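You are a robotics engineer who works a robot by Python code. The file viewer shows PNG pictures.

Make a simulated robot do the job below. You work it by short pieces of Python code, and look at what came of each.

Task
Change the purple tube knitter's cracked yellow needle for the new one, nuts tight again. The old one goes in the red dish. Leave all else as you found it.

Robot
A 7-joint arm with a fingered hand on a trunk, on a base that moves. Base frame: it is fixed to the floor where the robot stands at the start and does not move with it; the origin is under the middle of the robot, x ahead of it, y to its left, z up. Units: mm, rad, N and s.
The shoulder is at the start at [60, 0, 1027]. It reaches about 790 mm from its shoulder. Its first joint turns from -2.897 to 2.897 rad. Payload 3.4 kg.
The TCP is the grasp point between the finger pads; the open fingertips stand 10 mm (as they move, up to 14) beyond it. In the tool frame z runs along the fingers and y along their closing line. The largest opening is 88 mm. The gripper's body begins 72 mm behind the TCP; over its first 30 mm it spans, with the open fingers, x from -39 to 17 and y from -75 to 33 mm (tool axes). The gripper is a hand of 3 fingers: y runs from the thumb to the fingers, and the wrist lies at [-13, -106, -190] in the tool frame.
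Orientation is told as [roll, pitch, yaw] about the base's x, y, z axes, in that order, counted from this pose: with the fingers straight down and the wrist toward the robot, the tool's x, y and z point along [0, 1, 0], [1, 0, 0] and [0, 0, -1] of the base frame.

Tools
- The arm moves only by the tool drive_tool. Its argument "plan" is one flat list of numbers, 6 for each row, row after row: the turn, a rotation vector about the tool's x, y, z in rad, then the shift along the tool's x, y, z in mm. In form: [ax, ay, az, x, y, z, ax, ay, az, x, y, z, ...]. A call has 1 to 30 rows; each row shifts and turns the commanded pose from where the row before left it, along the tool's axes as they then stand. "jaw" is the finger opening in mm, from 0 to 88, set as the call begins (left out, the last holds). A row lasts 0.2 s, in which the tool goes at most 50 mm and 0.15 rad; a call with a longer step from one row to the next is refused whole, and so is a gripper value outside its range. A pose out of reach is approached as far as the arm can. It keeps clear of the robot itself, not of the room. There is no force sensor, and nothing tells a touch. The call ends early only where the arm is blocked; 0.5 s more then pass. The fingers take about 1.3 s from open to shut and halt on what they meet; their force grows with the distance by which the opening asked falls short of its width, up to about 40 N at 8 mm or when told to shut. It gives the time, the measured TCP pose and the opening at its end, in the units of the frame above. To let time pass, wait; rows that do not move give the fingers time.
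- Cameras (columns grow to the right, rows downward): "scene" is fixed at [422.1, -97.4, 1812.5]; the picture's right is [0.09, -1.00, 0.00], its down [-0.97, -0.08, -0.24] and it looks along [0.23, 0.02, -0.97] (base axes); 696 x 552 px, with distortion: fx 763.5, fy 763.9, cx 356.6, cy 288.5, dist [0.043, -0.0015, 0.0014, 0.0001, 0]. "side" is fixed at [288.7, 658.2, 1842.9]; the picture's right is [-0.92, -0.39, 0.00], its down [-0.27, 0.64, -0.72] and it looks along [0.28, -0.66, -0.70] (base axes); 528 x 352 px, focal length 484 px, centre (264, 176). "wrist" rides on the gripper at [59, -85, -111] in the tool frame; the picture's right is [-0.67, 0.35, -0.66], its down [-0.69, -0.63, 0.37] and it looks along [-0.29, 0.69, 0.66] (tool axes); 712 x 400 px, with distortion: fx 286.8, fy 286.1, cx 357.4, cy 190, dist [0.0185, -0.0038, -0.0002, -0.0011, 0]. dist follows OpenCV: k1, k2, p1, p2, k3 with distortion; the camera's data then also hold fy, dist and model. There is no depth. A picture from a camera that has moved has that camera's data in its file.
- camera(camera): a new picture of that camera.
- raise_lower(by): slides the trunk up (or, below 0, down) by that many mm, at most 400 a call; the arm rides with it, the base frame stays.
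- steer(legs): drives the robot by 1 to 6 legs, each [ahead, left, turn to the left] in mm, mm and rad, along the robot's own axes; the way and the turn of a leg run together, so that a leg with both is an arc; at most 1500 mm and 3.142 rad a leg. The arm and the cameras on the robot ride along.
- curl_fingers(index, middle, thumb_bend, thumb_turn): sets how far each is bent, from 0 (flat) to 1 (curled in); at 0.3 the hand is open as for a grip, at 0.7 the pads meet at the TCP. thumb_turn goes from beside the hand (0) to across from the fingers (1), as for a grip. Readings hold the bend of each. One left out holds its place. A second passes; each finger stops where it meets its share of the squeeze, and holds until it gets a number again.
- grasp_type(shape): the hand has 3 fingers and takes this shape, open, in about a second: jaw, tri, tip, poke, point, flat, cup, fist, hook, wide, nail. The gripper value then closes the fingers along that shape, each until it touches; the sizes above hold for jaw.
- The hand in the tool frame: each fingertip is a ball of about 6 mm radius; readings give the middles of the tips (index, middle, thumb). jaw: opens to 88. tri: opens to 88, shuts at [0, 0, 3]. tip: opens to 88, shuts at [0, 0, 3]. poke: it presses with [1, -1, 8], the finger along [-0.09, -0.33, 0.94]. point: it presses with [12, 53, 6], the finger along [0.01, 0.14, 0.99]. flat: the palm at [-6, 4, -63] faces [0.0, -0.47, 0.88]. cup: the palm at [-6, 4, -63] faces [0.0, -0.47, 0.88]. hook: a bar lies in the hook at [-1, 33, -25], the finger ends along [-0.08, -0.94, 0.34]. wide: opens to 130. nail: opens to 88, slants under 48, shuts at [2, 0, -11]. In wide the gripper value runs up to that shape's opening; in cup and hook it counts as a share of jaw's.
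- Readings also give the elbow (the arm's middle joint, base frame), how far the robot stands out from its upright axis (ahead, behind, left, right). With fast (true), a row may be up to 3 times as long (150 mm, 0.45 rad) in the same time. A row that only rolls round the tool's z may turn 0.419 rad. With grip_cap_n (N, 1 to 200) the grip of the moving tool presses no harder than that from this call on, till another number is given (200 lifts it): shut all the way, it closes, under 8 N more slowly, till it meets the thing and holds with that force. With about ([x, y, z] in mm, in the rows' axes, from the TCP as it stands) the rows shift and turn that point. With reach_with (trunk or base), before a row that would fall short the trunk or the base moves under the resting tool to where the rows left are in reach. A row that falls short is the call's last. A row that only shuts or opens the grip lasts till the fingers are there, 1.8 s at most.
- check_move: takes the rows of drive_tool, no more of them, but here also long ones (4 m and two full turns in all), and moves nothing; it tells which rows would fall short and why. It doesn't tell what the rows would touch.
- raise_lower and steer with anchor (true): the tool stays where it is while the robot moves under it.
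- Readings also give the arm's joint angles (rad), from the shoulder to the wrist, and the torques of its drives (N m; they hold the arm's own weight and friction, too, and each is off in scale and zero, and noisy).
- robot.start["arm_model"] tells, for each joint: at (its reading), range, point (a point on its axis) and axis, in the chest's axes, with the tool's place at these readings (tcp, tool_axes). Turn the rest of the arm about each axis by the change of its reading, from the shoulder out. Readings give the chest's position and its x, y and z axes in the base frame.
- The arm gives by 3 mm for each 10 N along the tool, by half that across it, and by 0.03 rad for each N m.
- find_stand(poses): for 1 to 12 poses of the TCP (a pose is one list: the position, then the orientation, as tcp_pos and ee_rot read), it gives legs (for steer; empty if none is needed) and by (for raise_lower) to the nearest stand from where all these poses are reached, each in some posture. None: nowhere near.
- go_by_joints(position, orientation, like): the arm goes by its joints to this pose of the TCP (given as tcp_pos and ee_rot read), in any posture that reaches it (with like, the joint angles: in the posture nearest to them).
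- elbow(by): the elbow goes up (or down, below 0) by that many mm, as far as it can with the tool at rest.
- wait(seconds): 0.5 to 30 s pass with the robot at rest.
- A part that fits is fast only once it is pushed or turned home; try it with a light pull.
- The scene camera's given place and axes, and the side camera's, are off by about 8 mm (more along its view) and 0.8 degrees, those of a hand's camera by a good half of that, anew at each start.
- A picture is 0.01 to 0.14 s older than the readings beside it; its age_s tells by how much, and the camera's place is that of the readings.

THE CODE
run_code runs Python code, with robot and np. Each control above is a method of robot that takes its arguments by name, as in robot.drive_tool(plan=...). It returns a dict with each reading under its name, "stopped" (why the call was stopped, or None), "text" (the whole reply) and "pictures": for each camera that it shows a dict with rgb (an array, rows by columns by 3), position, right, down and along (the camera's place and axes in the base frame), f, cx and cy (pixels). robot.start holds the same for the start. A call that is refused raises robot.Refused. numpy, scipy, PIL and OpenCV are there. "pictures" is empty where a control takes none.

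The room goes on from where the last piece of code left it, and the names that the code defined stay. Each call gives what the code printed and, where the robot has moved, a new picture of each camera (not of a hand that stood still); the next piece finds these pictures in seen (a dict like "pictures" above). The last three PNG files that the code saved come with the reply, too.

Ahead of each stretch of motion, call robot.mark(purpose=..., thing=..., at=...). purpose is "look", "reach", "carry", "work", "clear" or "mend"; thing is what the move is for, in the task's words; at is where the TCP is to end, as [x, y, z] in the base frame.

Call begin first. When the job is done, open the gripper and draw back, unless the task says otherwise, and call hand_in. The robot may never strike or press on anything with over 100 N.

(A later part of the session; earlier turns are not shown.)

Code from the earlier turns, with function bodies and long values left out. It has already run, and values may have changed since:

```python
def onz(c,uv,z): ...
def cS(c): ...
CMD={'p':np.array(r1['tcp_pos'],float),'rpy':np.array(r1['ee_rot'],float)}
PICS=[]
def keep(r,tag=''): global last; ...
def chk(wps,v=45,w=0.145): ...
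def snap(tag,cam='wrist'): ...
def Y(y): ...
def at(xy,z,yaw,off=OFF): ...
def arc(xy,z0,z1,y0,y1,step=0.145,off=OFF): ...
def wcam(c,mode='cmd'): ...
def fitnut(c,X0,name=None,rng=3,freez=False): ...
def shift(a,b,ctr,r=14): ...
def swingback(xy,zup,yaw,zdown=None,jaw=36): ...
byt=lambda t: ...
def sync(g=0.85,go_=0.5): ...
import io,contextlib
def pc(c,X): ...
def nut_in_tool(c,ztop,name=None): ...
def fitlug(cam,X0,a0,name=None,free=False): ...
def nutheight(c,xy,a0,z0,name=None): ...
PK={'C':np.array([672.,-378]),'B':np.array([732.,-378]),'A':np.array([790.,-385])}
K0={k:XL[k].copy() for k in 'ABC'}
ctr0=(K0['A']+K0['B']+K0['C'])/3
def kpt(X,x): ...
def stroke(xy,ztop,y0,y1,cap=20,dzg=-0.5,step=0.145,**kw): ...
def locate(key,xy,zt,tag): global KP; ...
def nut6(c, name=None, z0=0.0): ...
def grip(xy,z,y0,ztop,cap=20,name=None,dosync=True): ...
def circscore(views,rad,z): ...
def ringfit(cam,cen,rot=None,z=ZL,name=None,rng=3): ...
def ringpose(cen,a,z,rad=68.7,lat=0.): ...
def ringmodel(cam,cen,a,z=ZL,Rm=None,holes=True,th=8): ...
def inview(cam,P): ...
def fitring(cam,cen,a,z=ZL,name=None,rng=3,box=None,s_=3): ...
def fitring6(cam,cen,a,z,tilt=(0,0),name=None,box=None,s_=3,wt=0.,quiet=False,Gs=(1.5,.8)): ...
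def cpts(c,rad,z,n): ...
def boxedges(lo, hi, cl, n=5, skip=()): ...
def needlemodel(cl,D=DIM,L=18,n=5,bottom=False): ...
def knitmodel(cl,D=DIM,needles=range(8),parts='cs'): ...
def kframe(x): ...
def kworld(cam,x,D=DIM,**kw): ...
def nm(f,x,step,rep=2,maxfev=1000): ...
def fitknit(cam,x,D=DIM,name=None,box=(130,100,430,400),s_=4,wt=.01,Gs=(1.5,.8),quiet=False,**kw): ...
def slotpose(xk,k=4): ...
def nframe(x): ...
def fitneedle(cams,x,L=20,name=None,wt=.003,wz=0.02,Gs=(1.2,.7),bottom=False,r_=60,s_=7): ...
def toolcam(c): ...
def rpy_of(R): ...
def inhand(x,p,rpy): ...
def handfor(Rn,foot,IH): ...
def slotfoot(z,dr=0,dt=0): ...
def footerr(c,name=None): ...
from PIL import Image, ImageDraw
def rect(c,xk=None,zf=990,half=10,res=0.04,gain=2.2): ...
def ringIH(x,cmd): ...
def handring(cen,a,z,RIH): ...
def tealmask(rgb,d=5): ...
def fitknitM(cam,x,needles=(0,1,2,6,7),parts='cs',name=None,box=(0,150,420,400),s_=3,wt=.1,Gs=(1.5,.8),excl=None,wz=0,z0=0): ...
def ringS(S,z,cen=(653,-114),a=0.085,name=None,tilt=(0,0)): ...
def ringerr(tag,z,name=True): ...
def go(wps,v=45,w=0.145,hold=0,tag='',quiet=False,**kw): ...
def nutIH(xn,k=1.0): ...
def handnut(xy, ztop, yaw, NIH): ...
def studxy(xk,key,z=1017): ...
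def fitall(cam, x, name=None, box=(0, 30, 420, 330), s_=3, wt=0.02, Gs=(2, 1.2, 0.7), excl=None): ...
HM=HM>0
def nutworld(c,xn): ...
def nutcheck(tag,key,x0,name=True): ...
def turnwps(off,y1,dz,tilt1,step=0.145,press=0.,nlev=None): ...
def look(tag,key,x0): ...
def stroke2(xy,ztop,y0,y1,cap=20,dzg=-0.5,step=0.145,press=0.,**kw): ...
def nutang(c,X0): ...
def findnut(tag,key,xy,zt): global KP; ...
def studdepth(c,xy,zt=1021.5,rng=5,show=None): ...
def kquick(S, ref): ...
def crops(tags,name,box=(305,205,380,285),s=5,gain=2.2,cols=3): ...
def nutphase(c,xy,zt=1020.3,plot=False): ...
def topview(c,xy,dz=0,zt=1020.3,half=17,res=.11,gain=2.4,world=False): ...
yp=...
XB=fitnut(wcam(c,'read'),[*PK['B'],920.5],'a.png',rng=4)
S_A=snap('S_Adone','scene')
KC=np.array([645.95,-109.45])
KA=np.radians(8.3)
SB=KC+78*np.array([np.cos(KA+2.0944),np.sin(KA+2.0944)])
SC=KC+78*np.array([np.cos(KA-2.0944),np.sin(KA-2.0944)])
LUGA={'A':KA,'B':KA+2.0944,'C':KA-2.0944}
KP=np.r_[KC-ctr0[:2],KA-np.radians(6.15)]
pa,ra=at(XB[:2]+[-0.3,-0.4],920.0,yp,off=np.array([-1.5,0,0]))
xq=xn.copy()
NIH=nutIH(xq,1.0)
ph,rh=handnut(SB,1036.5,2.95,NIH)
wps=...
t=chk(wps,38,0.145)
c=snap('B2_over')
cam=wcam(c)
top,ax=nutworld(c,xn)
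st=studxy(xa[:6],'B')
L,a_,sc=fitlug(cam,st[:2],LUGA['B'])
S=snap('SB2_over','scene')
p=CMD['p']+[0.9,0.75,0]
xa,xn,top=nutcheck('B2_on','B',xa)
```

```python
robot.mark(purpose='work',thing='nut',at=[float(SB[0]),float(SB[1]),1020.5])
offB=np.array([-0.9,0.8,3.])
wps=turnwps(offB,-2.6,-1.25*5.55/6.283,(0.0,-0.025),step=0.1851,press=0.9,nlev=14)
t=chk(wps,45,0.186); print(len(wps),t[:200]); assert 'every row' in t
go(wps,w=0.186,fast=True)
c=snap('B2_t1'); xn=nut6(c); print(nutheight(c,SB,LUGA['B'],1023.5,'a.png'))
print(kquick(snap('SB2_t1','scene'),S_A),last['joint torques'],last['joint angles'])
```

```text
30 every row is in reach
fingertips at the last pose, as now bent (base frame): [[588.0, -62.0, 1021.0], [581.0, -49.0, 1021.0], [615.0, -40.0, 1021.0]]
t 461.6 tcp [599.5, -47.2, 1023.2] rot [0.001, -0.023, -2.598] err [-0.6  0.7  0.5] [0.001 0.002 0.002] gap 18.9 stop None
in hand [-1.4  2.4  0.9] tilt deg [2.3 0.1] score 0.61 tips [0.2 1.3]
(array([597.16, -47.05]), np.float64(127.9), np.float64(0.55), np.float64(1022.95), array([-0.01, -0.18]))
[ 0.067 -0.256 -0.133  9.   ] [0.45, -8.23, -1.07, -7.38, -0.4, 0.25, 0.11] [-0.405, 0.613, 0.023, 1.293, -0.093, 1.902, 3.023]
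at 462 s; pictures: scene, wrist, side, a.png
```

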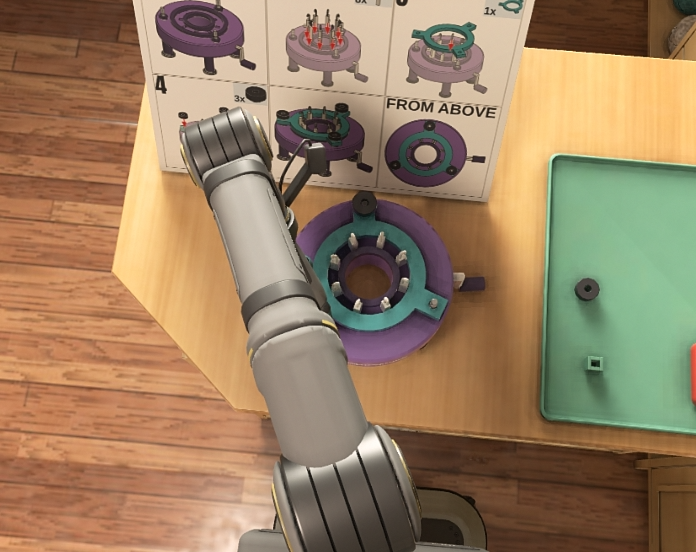

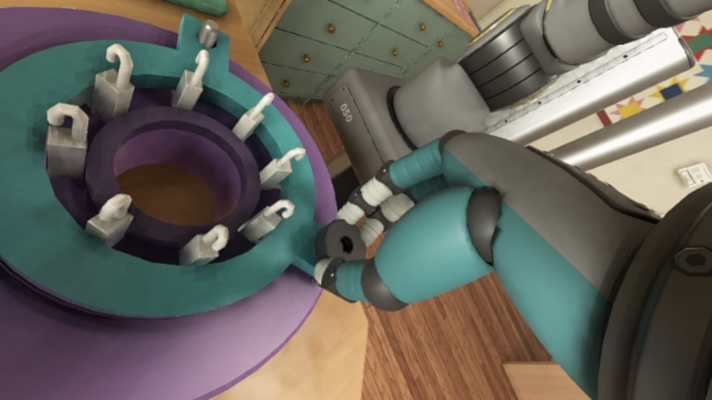

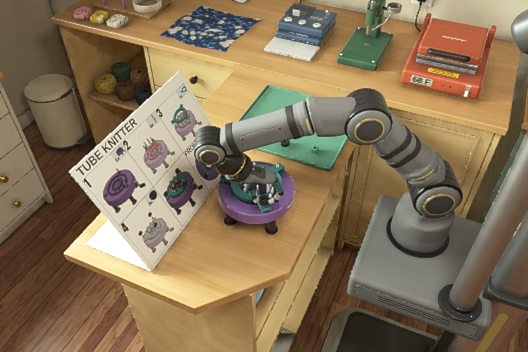

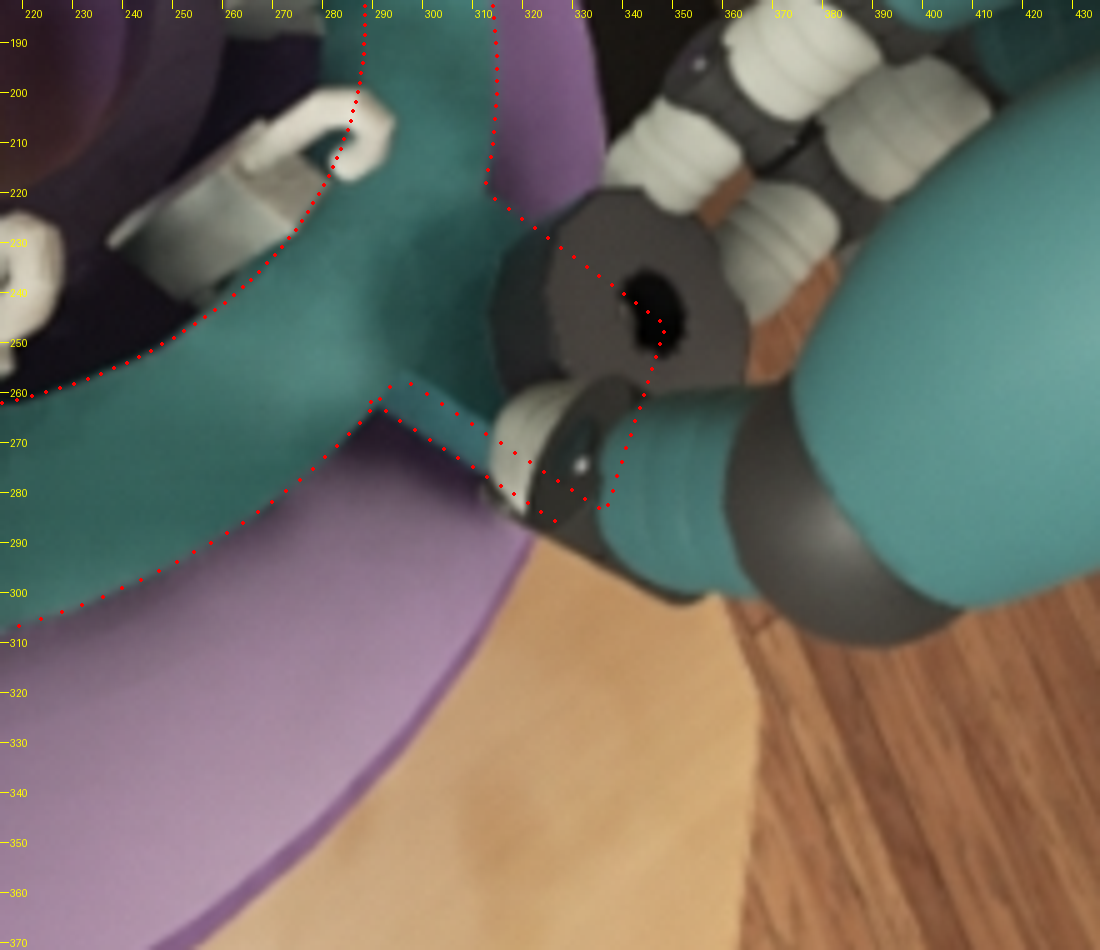

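```python
def locnut(tag,key,xy,zt):
    c=snap(tag); L,a,sc,h,res=nutheight(c,xy,LUGA[key],zt)
    with contextlib.redirect_stdout(io.StringIO()): X=fitnut(wcam(c,'read'),[*xy,zt+.5],rng=3)
    k=kquick(snap('S'+tag,'scene'),S_A)
    try: sd=studdepth(c,xy,zt,3)
    except Exception as e: sd=None
    print(tag,'lug',L,a,sc,'h',h,res,'nut',X[:2].round(1),'knit',None if k is None else k.round(2),'depth',sd); return X[:2]*.6+np.array(xy)*.4
sync(.6,.7)
xyB=np.array([597.6,-47.3]); zt=1023.1
r=swingback(xyB,zt+17.5,2.95,zdown=zt+5,jaw=36)
xyB=locnut('B2_l1','B',xyB,zt)
zt,axy,off=stroke2(xyB,zt,2.95,-2.6,cap=6,dzg=0.9,step=0.1851,fast=True)
c=snap('B2_t2'); print(nutheight(c,axy,LUGA['B'],zt),studdepth(c,axy,zt,3),kquick(snap('SB2_t2','scene'),S_A))
```

```text
t 467.7 tcp [598.2, -48.5, 1028.4] rot [0.007, -0.002, 2.952] err [ 0.8 -0.2  0.3] [ 0.007 -0.002  0.002] gap 34.3 stop None
B2_l1 lug [596.85 -47.71] 129.6 0.56 h 1022.44 [1.06 1.02] nut [598.7 -47.4] knit [-0.06 -0.05  0.02  5.  ] depth (np.float64(6.91), np.float64(3.94), np.float64(0.86))
t 469.5 err before [-1.1 -1.   1.8] after [-1.3 -0.9  1.7] pic [-3.1 -1.   1.8] tips [-1.5 -0.5] 17.9 axis [597.7 -46.6]
t 476.1 tcp [599.1, -50.5, 1024.7] rot [-0.003, 0.001, -2.608] err [ 0.1 -0.9  1.9] [-0.003  0.001 -0.008] gap 18.9 stop None
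[[5.4, 16.0, 4.4], [-9.6, 15.4, 2.7], [1.0, -19.0, 3.5]] [-0.36 -7.99  0.18 -7.03 -0.02  0.41 -0.01]
(array([596.74, -47.95]), np.float64(128.5), np.float64(0.55), np.float64(1021.24), array([0.04, 0.38])) (np.float64(5.58), np.float64(3.99), np.float64(0.89)) [-0.022 -0.205  0.04  10.   ]
at 476 s; pictures: scene, wrist, side
```

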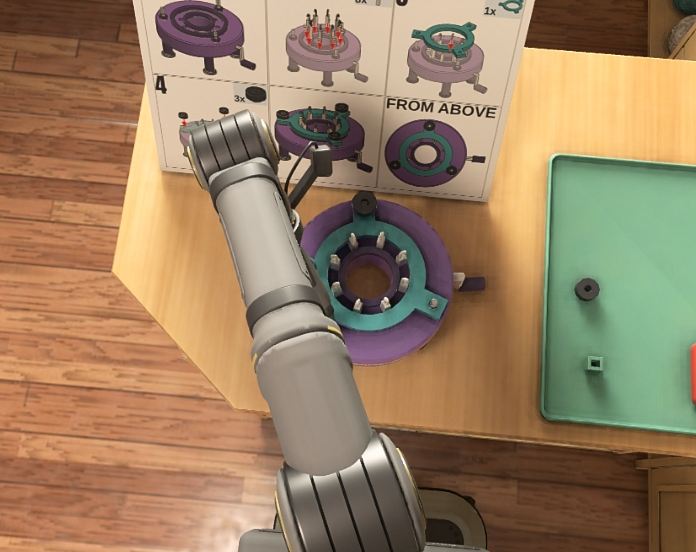

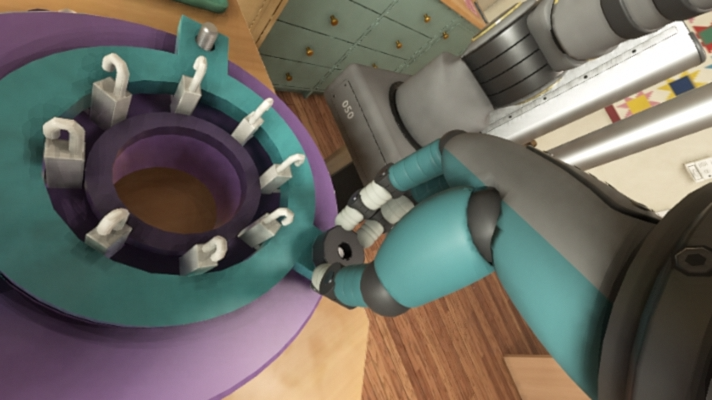

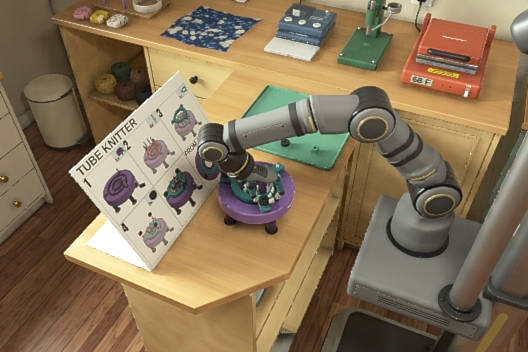

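```python
sync(.6,.7)
zt=1021.8
r=swingback(axy,zt+18.5,2.95,zdown=zt+5.5,jaw=36)
xyB=locnut('B2_l2','B',axy,zt)
print(np.array(last['tcp_pos'])-CMD['p'])
zt,axy,off=stroke2(xyB,zt,2.95,-2.6,cap=6,dzg=1.7,step=0.1851,fast=True)
c=snap('B2_t3'); print(nutheight(c,axy,LUGA['B'],zt),studdepth(c,axy,zt,3),kquick(snap('SB2_t3','scene'),S_A))
```

```text
t 482.1 tcp [597.0, -48.9, 1028.5] rot [0.002, 0.0, 2.949] err [-0.8 -1.   1.2] [ 0.002  0.    -0.001] gap 33.5 stop None
B2_l2 lug [595.46 -47.77] 129.6 0.56 h 1021.4 [1.   0.95] nut [597.1 -47.3] knit [-0.09 -0.05  0.03  5.  ] depth (np.float64(6.13), np.float64(4.34), np.float64(0.86))
[-0.773 -0.966  1.2  ]
t 484.0 err before [ 0.4  0.1 -2.3] after [-0.8  0.4  0.7] pic [-1.7 -0.5  1.6] tips [-0.9 -1.4] 18.0 axis [597.3 -46.4]
t 490.6 tcp [596.9, -49.5, 1022.9] rot [0.007, 0.001, -2.606] err [-0.7 -1.1  0.6] [ 0.007  0.001 -0.006] gap 19.1 stop None
[[5.2, 12.7, 3.6], [-9.6, 15.4, 3.3], [0.9, -17.9, 2.7]] [-3.96 -8.38  2.83 -6.55  1.03  0.22 -0.13]
(array([594.94, -44.14]), np.float64(126.9), np.float64(0.53), np.float64(1020.95), array([-0.03, -0.25])) (np.float64(4.61), np.float64(3.95), np.float64(0.9)) [-2.286  1.493 -0.691  9.   ]
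at 491 s; pictures: scene, wrist, side
```

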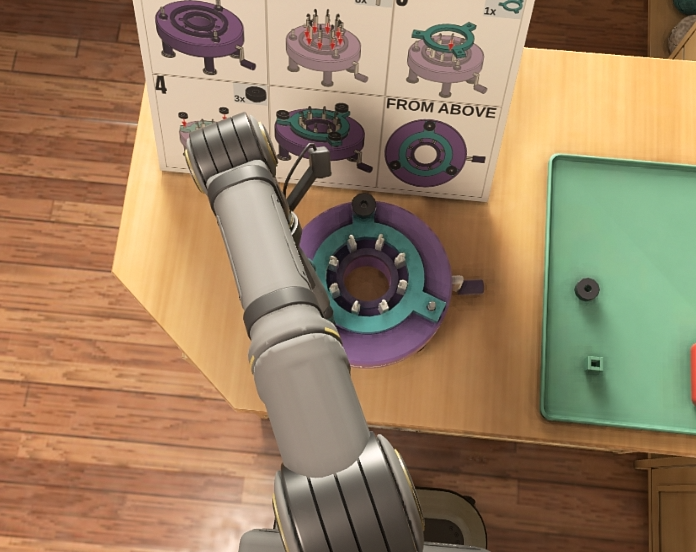

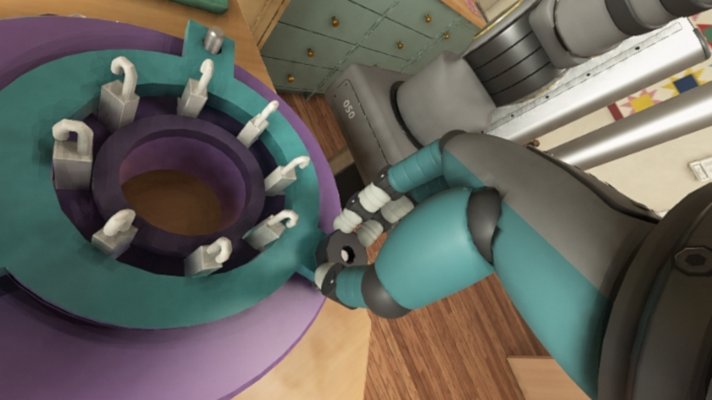

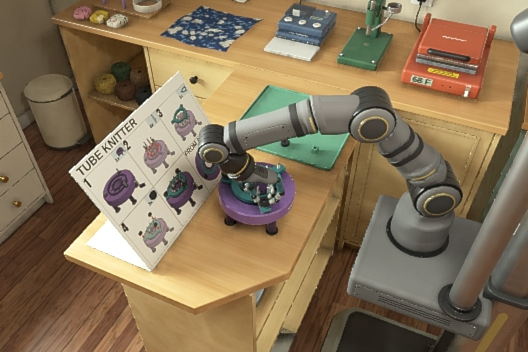

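```python
sync(.6,.7)
zt=1020.8; xyB=np.array([595.6,-45.3]); LUGA['B']=np.radians(127.6)
r=swingback(xyB,zt+19,3.0,zdown=zt+5.5,jaw=36)
xyB=locnut('B2_l3','B',xyB,zt)
zt,axy,off=stroke2(xyB,zt,3.0,-0.1,cap=6,dzg=0.0,step=0.1723,fast=True)
c=snap('B2_t4'); print(nutheight(c,axy,LUGA['B'],zt),studdepth(c,axy,zt,3),kquick(snap('SB2_t4','scene'),S_A))
```

```text
t 496.4 tcp [596.9, -44.6, 1027.3] rot [-0.001, -0.006, 3.004] err [1.4 1.7 1. ] [-0.001 -0.006  0.004] gap 36.9 stop None
B2_l3 lug [595.35 -45.3 ] 128.8 0.56 h 1020.55 [1.16 1.26] nut [597.  -44.4] knit [-2.46  1.65 -0.54  5.  ] depth (np.float64(4.89), np.float64(3.94), np.float64(0.86))
t 498.3 err before [-0.3  0.6 -0.2] after [ 0.   0.4 -0.1] pic [-0.4 -0.7 -0.9] tips [ 0.  -1.9] 18.5 axis [597.3 -45.2]
t 502.5 tcp [598.1, -43.1, 1020.7] rot [0.008, -0.002, -0.089] err [0.2 1.7 0.6] [ 0.008 -0.002  0.011] gap 19.4 stop None
[[6.6, 14.8, 3.3], [-8.3, 15.0, 4.1], [-0.2, -18.8, 1.6]] [ 0.2  -2.67  0.73 -5.59  0.07  0.1   0.09]
(array([596.62, -45.43]), np.float64(129.1), np.float64(0.41), np.float64(1021.47), array([0.07, 0.08])) (np.float64(4.43), np.float64(4.23), np.float64(0.9)) [-2.231  1.526 -0.671  9.   ]
at 503 s; pictures: scene, wrist, side
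```

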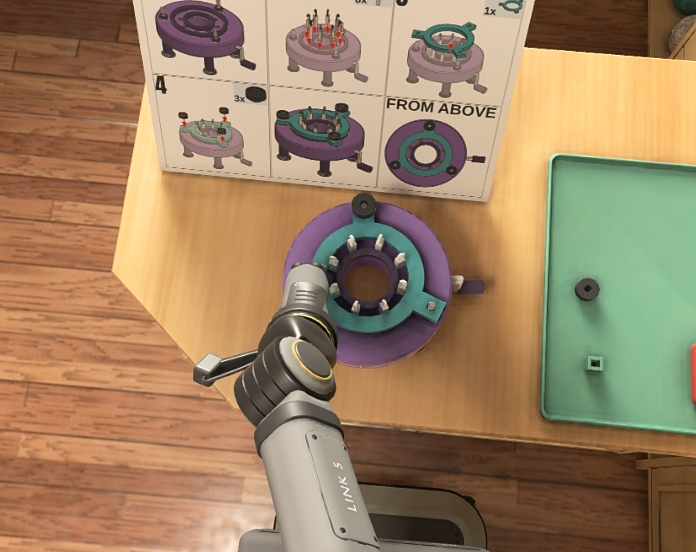

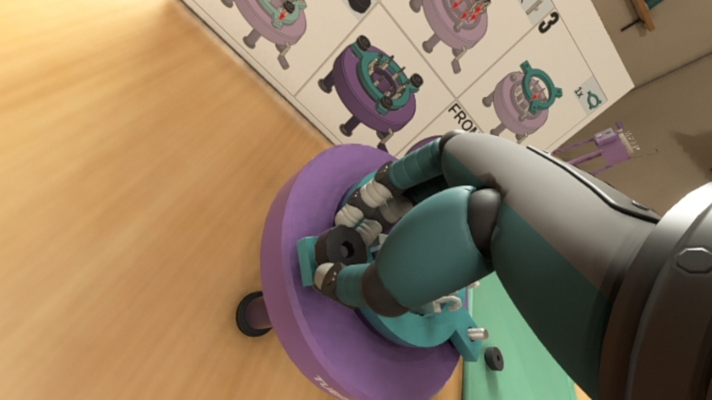

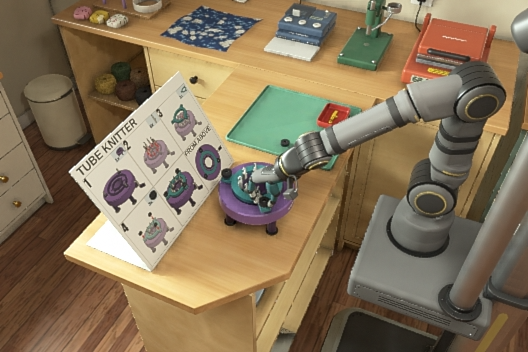

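```python
def tighten(key,xy,y0,ys,cap,tag,z=1019.4):
    ref=snap('S'+tag+'ref','scene')
    axy,off=grip(xy,z,y0,1020.0,cap); PICS[-1]['tag']=tag+'_g'; y=y0; tags=[tag+'_g']
    for i,y1 in enumerate(ys):
        r=go(arc(axy,z,z,y,y1,0.125,off),w=0.126,quiet=True); y=y1
        k=kquick(snap('S%s_%d'%(tag,i),'scene'),ref); c=snap('%s_%d'%(tag,i)); tags.append(c['tag'])
        print(round(y,2),'yawerr',round(r['ee_rot'][2]-y,3),None if k is None else k.round(2),r['fingertips'],r['joint torques'])
        if k is not None and (abs(k[2])>1.3 or np.linalg.norm(k[:2])>3): break
        if abs(r['fingertips'][2][0])>4 or r['joint torques'][-1]>0.2: break
    return axy,off,tags
def views(T,xy,name='a.png',world=True,cols=4,res=.1,dz=0):
    ims=[topview(byt(t),xy,dz,res=res,world=world) for t in T]
    while len(ims)%cols: ims.append(np.zeros_like(ims[0]))
    Image.fromarray(np.vstack([np.hstack(ims[i:i+cols]) for i in range(0,len(ims),cols)])).save(name)
sync(.6,.7)
zt=1020.3; xyB=np.array([596.9,-45.0])
r=swingback(xyB,zt+19,2.7,zdown=zt+5.5,jaw=34)
xyB=locnut('B2_l4','B',xyB,zt)
axy,off,tags=tighten('B',xyB,2.7,[1.95,1.6,1.25,0.9],18,'Bf')
views(['B2_l4']+tags,axy,'a.png',cols=3); views(tags,axy,'b.png',world=False,cols=3)
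```

```text
t 506.7 tcp [594.9, -46.0, 1026.0] rot [0.008, -0.005, 2.697] err [-1.6 -0.1  0.2] [ 0.008 -0.005 -0.003] gap 32.1 stop None
B2_l4 lug [595.48 -43.79] 127.8 0.6 h 1020.57 [0.36 0.2 ] nut [596.  -43.8] knit [-2.35  1.7  -0.58  4.  ] depth (np.float64(4.55), np.float64(4.03), np.float64(0.87))
t 508.6 err before [-1.1  0.2  0.3] after [-1.5  0.2  0.1] pic [-0.3 -1.6 -1.3] tips [-2.5 -1.3] 16.8 axis [595.7 -44.8]
1.95 yawerr -0.001 None [[5.9, 12.6, 3.8], [-9.0, 13.1, 2.5], [-3.7, -18.8, 0.6]] [0.85, -6.03, -1.33, -4.91, 0.05, 0.17, 0.12]
1.6 yawerr 0.005 None [[8.2, 11.4, 3.8], [-9.9, 14.0, 3.5], [1.8, -17.5, 2.1]] [0.7, -5.59, -1.38, -6.49, 0.27, -0.42, 0.1]
1.25 yawerr 0.006 [ 18.45 -23.24  23.18   2.  ] [[3.1, 11.9, 3.8], [-8.6, 13.9, 2.9], [-0.2, -16.9, 2.6]] [3.22, -4.43, -3.16, -8.46, 0.06, -1.34, 0.02]
at 513 s; pictures: scene, wrist, side, a.png, b.png
```

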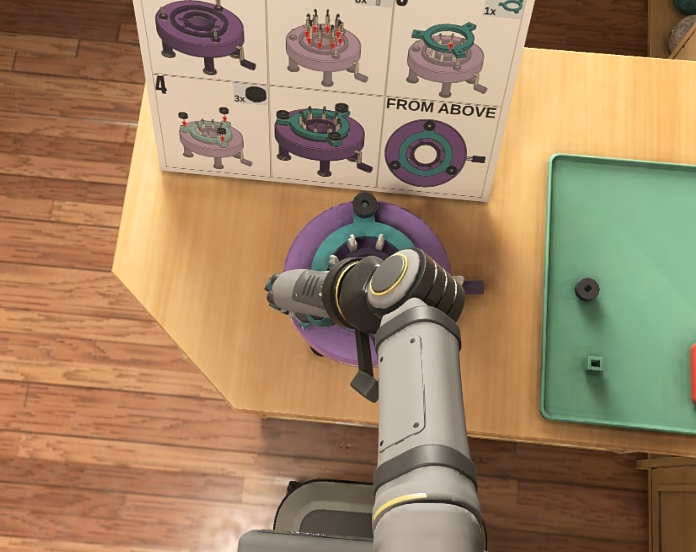

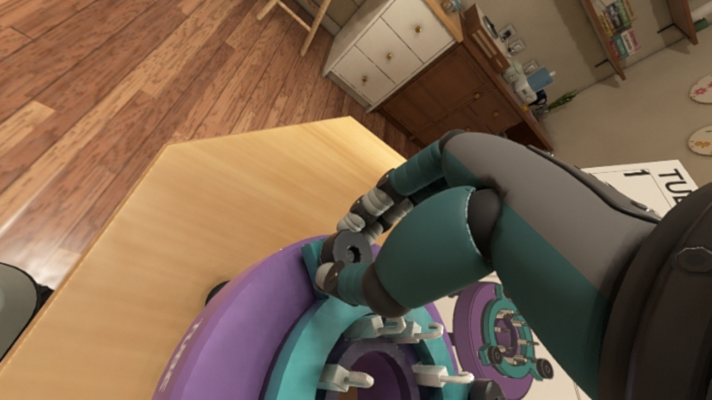

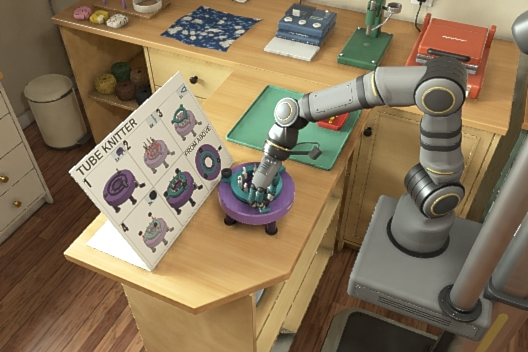

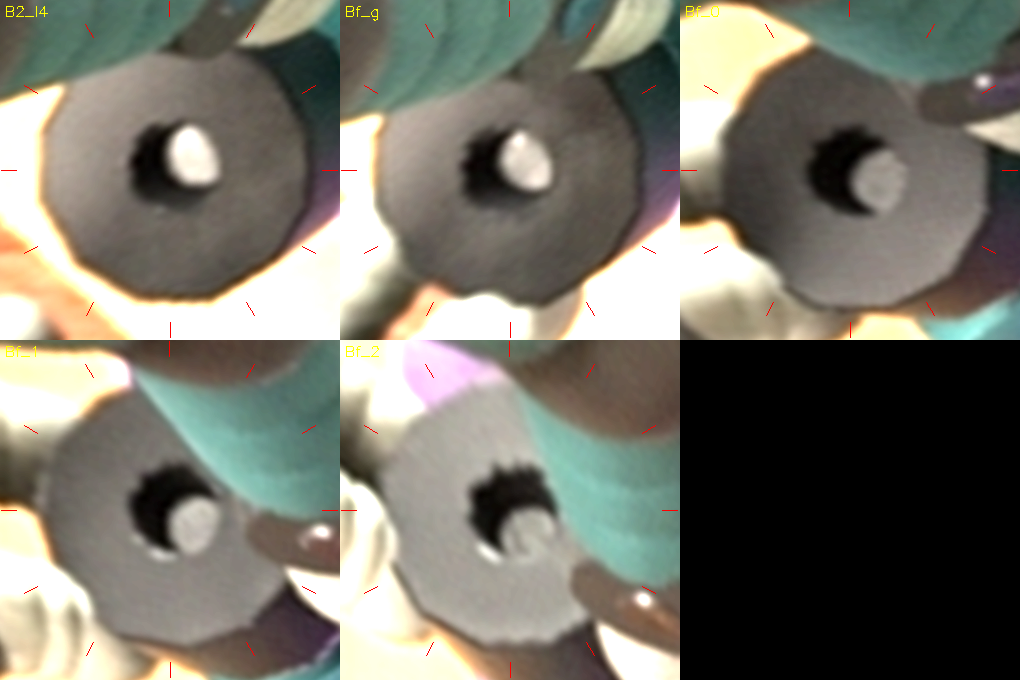

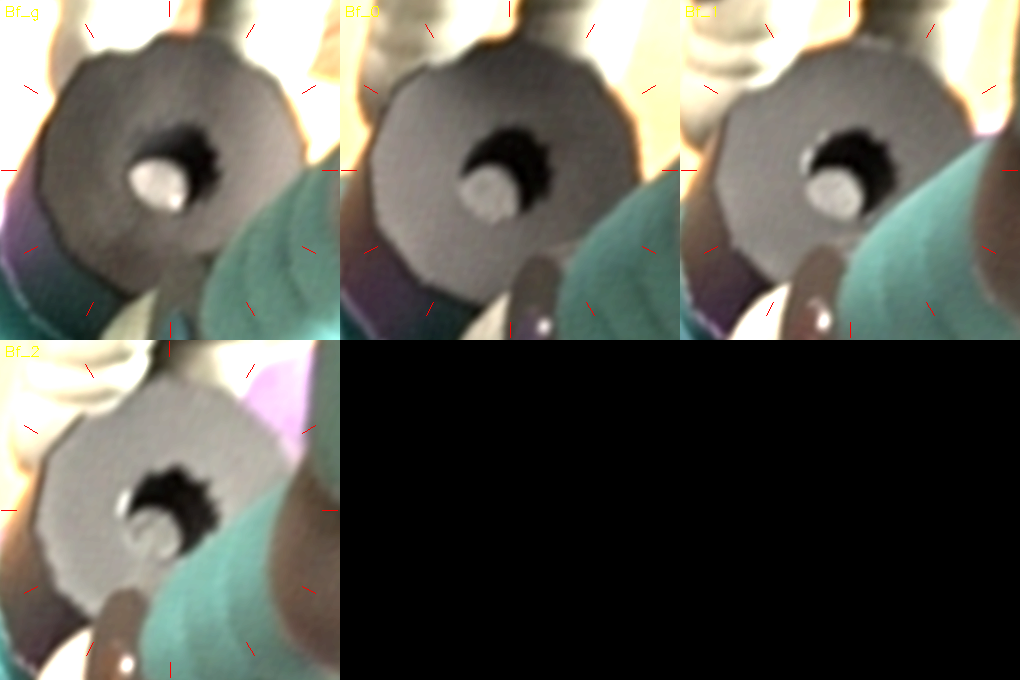

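```python
def kfar(S,ref):
    cam=cS(ref); out=[]
    for uv,zz in (((364,205),1020),((475,287),925),((352,242),1020),((380,240),1020)):
        s=shift(ref['rgb'],S['rgb'],uv,13)
        out.append(None if s is None or s[1]<.85 else (onz(cam,np.array(uv)+s[0],zz)-onz(cam,uv,zz))[:2].round(1).tolist())
    return out
refB=byt('SB2_t4'); print(kfar(byt('SBf_2'),refB))
go([],hold=1,jaw=33,quiet=True)
c=snap('Bf_open'); X=fitnut(wcam(c,'read'),[*axy,1020.3],rng=3); print(axy,last['tcp_pos'],CMD['p'])
xyB=X[:2]*.6+axy*.4
axy,off=grip(xyB,1019.2,1.25,1020.0,26); PICS[-1]['tag']='Bg_g'
r=go(arc(axy,1019.2,1019.2,1.25,0.92,0.083,off),w=0.09)
c=snap('Bg_0'); print(r['fingertips'],r['joint torques'],kfar(snap('SBg_0','scene'),refB))
views(['Bf_2','Bf_open','Bg_g','Bg_0'],axy,'a.png',cols=2,res=.07)
```

```text
[[0.8, -1.1], [-0.1, -0.8], [0.7, -0.5], [0.6, -0.7]]
nut [ 600.75  -44.58 1020.3 ] ang 18.3 score 0.667
[596.05  -44.549] [596.9, -44.0, 1019.5] [ 595.716  -43.23  1019.4  ]
t 516.5 err before [ 0.1 -0.9 -0.1] after [ 0.1 -1.  -0.6] pic [-1.4  0.2 -2.2] tips [-1.1  0.8] 16.6 axis [599.5 -45. ]
t 517.8 tcp [597.0, -42.9, 1018.8] rot [0.003, -0.002, 0.925] err [-0.7  1.7 -0.4] [ 0.003 -0.002  0.005] gap 18.1 stop None
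[[6.2, 15.7, 3.0], [-8.6, 15.6, 2.8], [-4.5, -15.9, 2.5]] [1.16, -4.41, -0.4, -8.73, 0.31, -0.66, 0.08] [[0.8, -1.0], [-0.9, -0.2], [0.7, -0.5], [0.5, -0.6]]
at 518 s; pictures: scene, wrist, side, a.png
```

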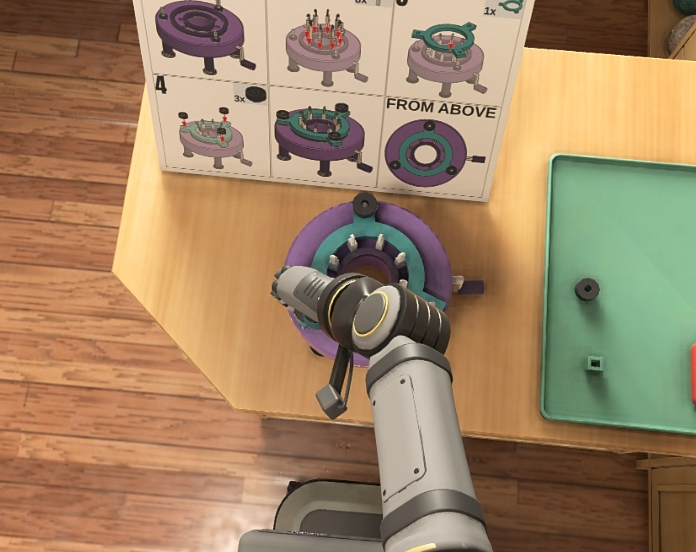

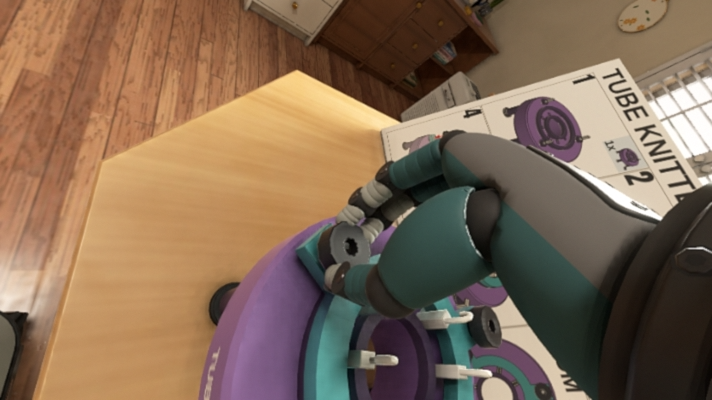

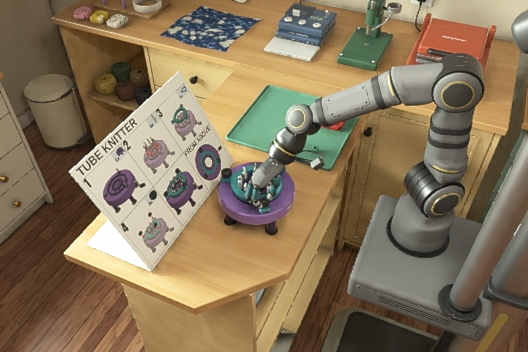

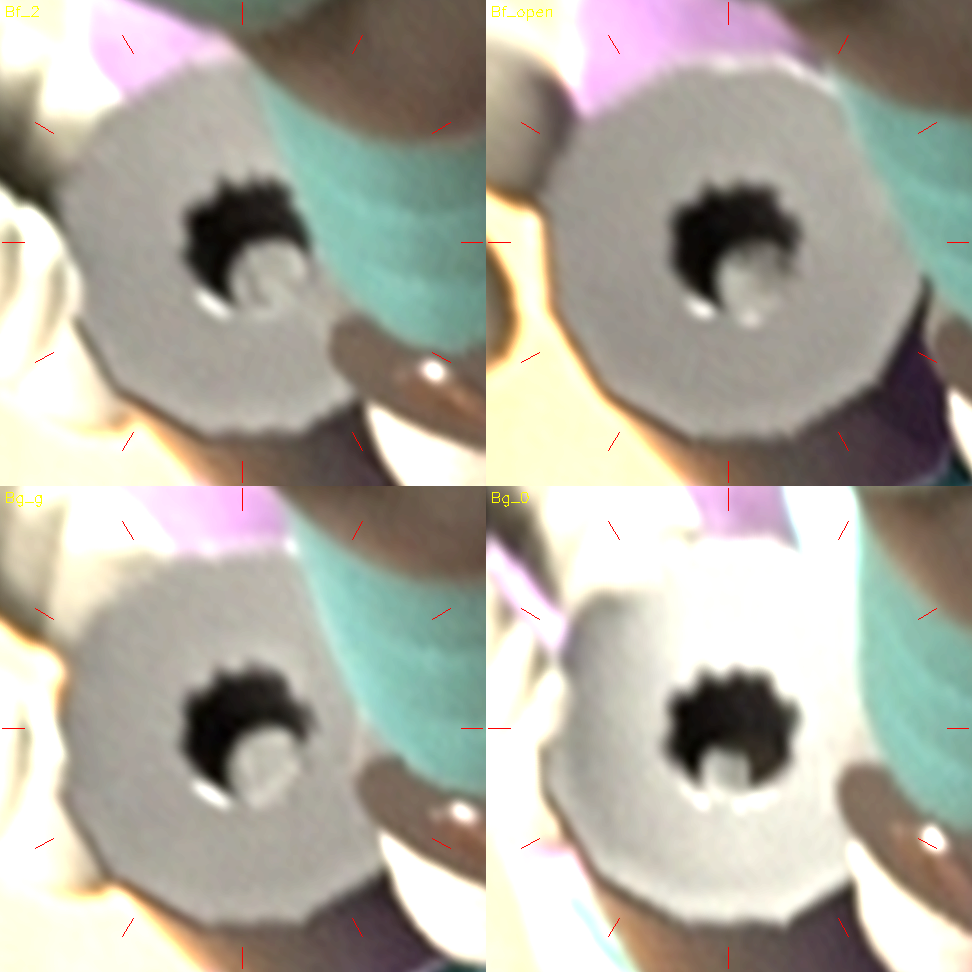

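```python
robot.mark(purpose='clear',thing='nut',at=[599,-46,1060])
go([],hold=1,jaw=37,quiet=True)
p=CMD['p'].copy(); yp=1.45
pa,ra=at(PK['C'],920.0,yp,off=np.array([-1.5,0,0]))
up=[(p+[0,0,14],CMD['rpy'],14),(p+[1,-3,42],CMD['rpy'],28)]
wps=[((618,-130,1068),Y(1.1)),((650,-270,1040),Y(1.3)),(pa+[-3,14,52],Y(1.42)),(pa+[0,0,18],ra,14)]
t=chk(up+wps+[(pa,ra)],40,0.145); print(t[:100]); assert 'every row' in t
go(up,quiet=True); sync(.6,.8)
robot.mark(purpose='reach',thing='nut',at=[float(v) for v in pa])
go(wps,v=40)
c=snap('C2_above'); XC=fitnut(wcam(c,'read'),[*PK['C'],920.5],'a.png',rng=4)
S_B=snap('S_Bdone','scene')
xs=fitall(cS(S_B),np.r_[645,-108.7,-1.8,np.radians(7.8)*70,0,0],'b.png',box=(280,185,470,365),s_=6,wt=1,Gs=(1.2,.7))
```

```text
every row is in reach
fingertips at the last pose, as now bent (base frame): [[670.0, -352.0, 917.0]
t 523.2 tcp [671.9, -376.2, 938.2] rot [-0.001, -0.003, 1.449] err [-0.6  0.3  0.2] [-0.001 -0.003 -0.001] gap 37.3 stop None
nut [ 673.06 -375.63  920.5 ] ang 29.0 score 0.789
all [ 644.91 -107.99   -1.72] ang 6.89 tilt [ 0. -0.] ring [0.03 0.12 0.12] score 0.859 857
at 523 s; pictures: scene, wrist, side, a.png, b.png
```

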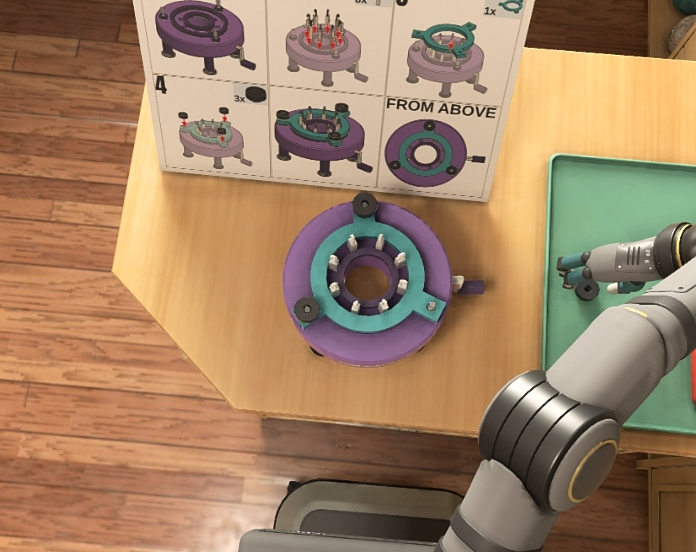

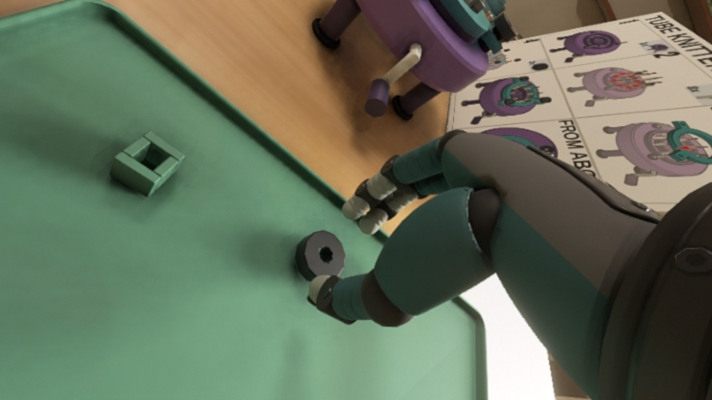

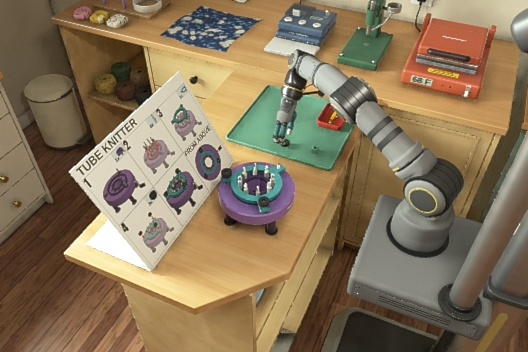

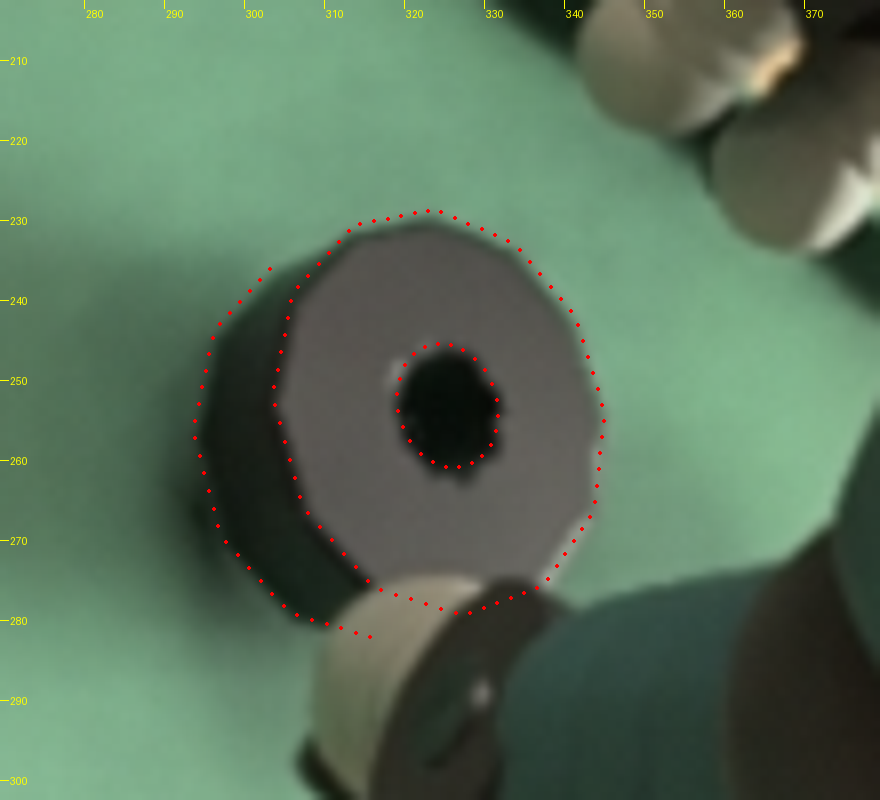

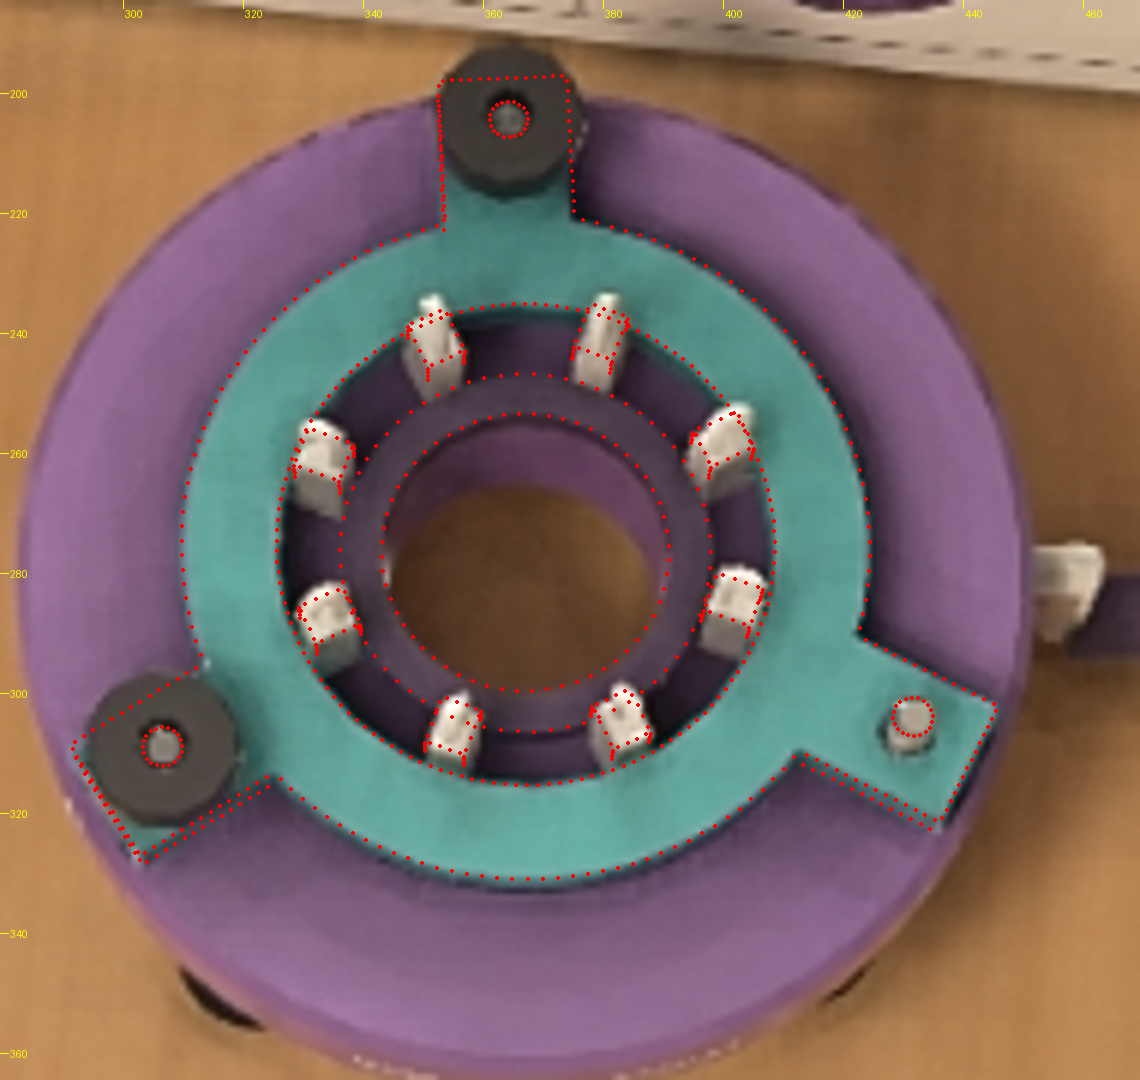

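```python
KC=np.array([644.45,-107.95]); KA=np.radians(6.9)
SC=KC+78*np.array([np.cos(KA-2.0944),np.sin(KA-2.0944)]); print(SC)
LUGA={'A':KA,'B':KA+2.0944,'C':KA-2.0944}; KP=np.r_[KC-ctr0[:2],KA-np.radians(6.15)]
sync(.7,1.0)
pa,ra=at(XC[:2]+[0,-0.2],920.0,yp,off=np.array([-1.5,0,0]))
go([(pa+[0,0,7],ra,8),(pa,ra,5)])
c=snap('C2_low'); o=nut_in_tool(c,920.5); print(o.round(2)); assert np.linalg.norm(o[:2]-[-1.5,0])<2.5
go([],hold=1,jaw=0,grip_cap_n=7)
robot.mark(purpose='carry',thing='nut',at=[float(SC[0]),float(SC[1]),1024.5])
p=CMD['p'].copy()
go([(p+[0,0,6],CMD['rpy'],6),(p+[-3,4,30],CMD['rpy']+[0,0,.1],14)])
c=snap('C2_up'); xn=nut6(c,'a.png'); assert 17<last['finger_gap']<24
xq=xn.copy(); xq[3]=np.radians(2.0)*14; xq[4]=0
NIH=nutIH(xq,1.0); ph,rh=handnut(SC,1036.5,2.5,NIH); print(ph,rh)
wps=[((652,-320,1020),Y(1.85)),((625,-228,1054),[rh[0]/2,rh[1]/2,2.28]),(ph+[1,-5,11],rh,24),(ph,rh,6)]
t=chk(wps,38,0.145); print(t[:200]); assert 'every row' in t
go(wps,v=38,hold=1)
c=snap('C2_over'); cam=wcam(c)
xa=fitall(cam,np.r_[KC,0,KA*70,0,0],'a.png',excl=HM,box=(150,100,570,400))
xn=nut6(c,'b.png'); top,ax=nutworld(c,xn); st=studxy(xa[:6],'C')
L,a_,sc=fitlug(cam,st[:2],LUGA['C'])
print('stud',st.round(2),'lug',L.round(2),sc,'nut top',top.round(2),'axis',ax.round(3),'bottom',(top+15*ax).round(2))
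S=snap('SC2_over','scene'); Xs=fitnut(cS(S),[*SC,top[2]-xa[2]],'c.png',rng=3); print('scene stud',SC)
```

```text
[ 613.847 -179.696]
t 524.3 tcp [673.0, -375.2, 920.3] rot [-0.003, 0.003, 1.448] err [1.4 0.4 0.3] [-0.003  0.003 -0.002] gap 37.3 stop None
[-1.36  0.33 -0.2 ]
t 525.4 tcp [672.9, -375.4, 920.6] rot [-0.003, 0.004, 1.448] err [1.3 0.2 0.6] [-0.003  0.004 -0.002] gap 21.5 stop None
t 526.7 tcp [669.7, -370.9, 949.9] rot [0.004, 0.008, 1.547] err [ 1.1  0.7 -0.1] [ 0.004  0.008 -0.003] gap 20.4 stop None
in hand [-1.  -0.6 -0.2] tilt deg [-1.3  0.1] score 0.65 tips [-0.  -1.2]
[ 612.721 -180.156 1036.362] [ 0.    -0.035  2.5  ]
every row is in reach
fingertips at the last pose, as now bent (base frame): [[598.0, -174.0, 1033.0], [607.0, -163.0, 1033.0], [629.0, -190.0, 1033.0]]
t 529.3 tcp [613.7, -178.6, 1036.5] rot [0.002, -0.033, 2.504] err [1.  1.6 0.1] [0.002 0.002 0.004] gap 20.3 stop None
all [ 643.95 -108.99    1.45] ang 6.28 tilt [ 0.1  -0.13] ring [-0.19  1.58  0.51] score 0.748 349
in hand [-1.3 -0.2  0.6] tilt deg [ 4.5 -0.8] score 0.64 tips [-0.  -1.2]
stud [ 612.53 -180.43 1018.25] lug [ 612.76 -178.93 1005.05] 0.5935623219704657 nut top [ 613.62 -179.2  1035.8 ] axis [ 0.044 -0.015 -0.999] bottom [ 614.28 -179.43 1020.81]
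nut [ 612.94 -182.78 1034.35] ang 15.0 score 0.427
scene stud [ 613.847 -179.696]
at 529 s; pictures: scene, wrist, side, a.png, b.png, c.png
```

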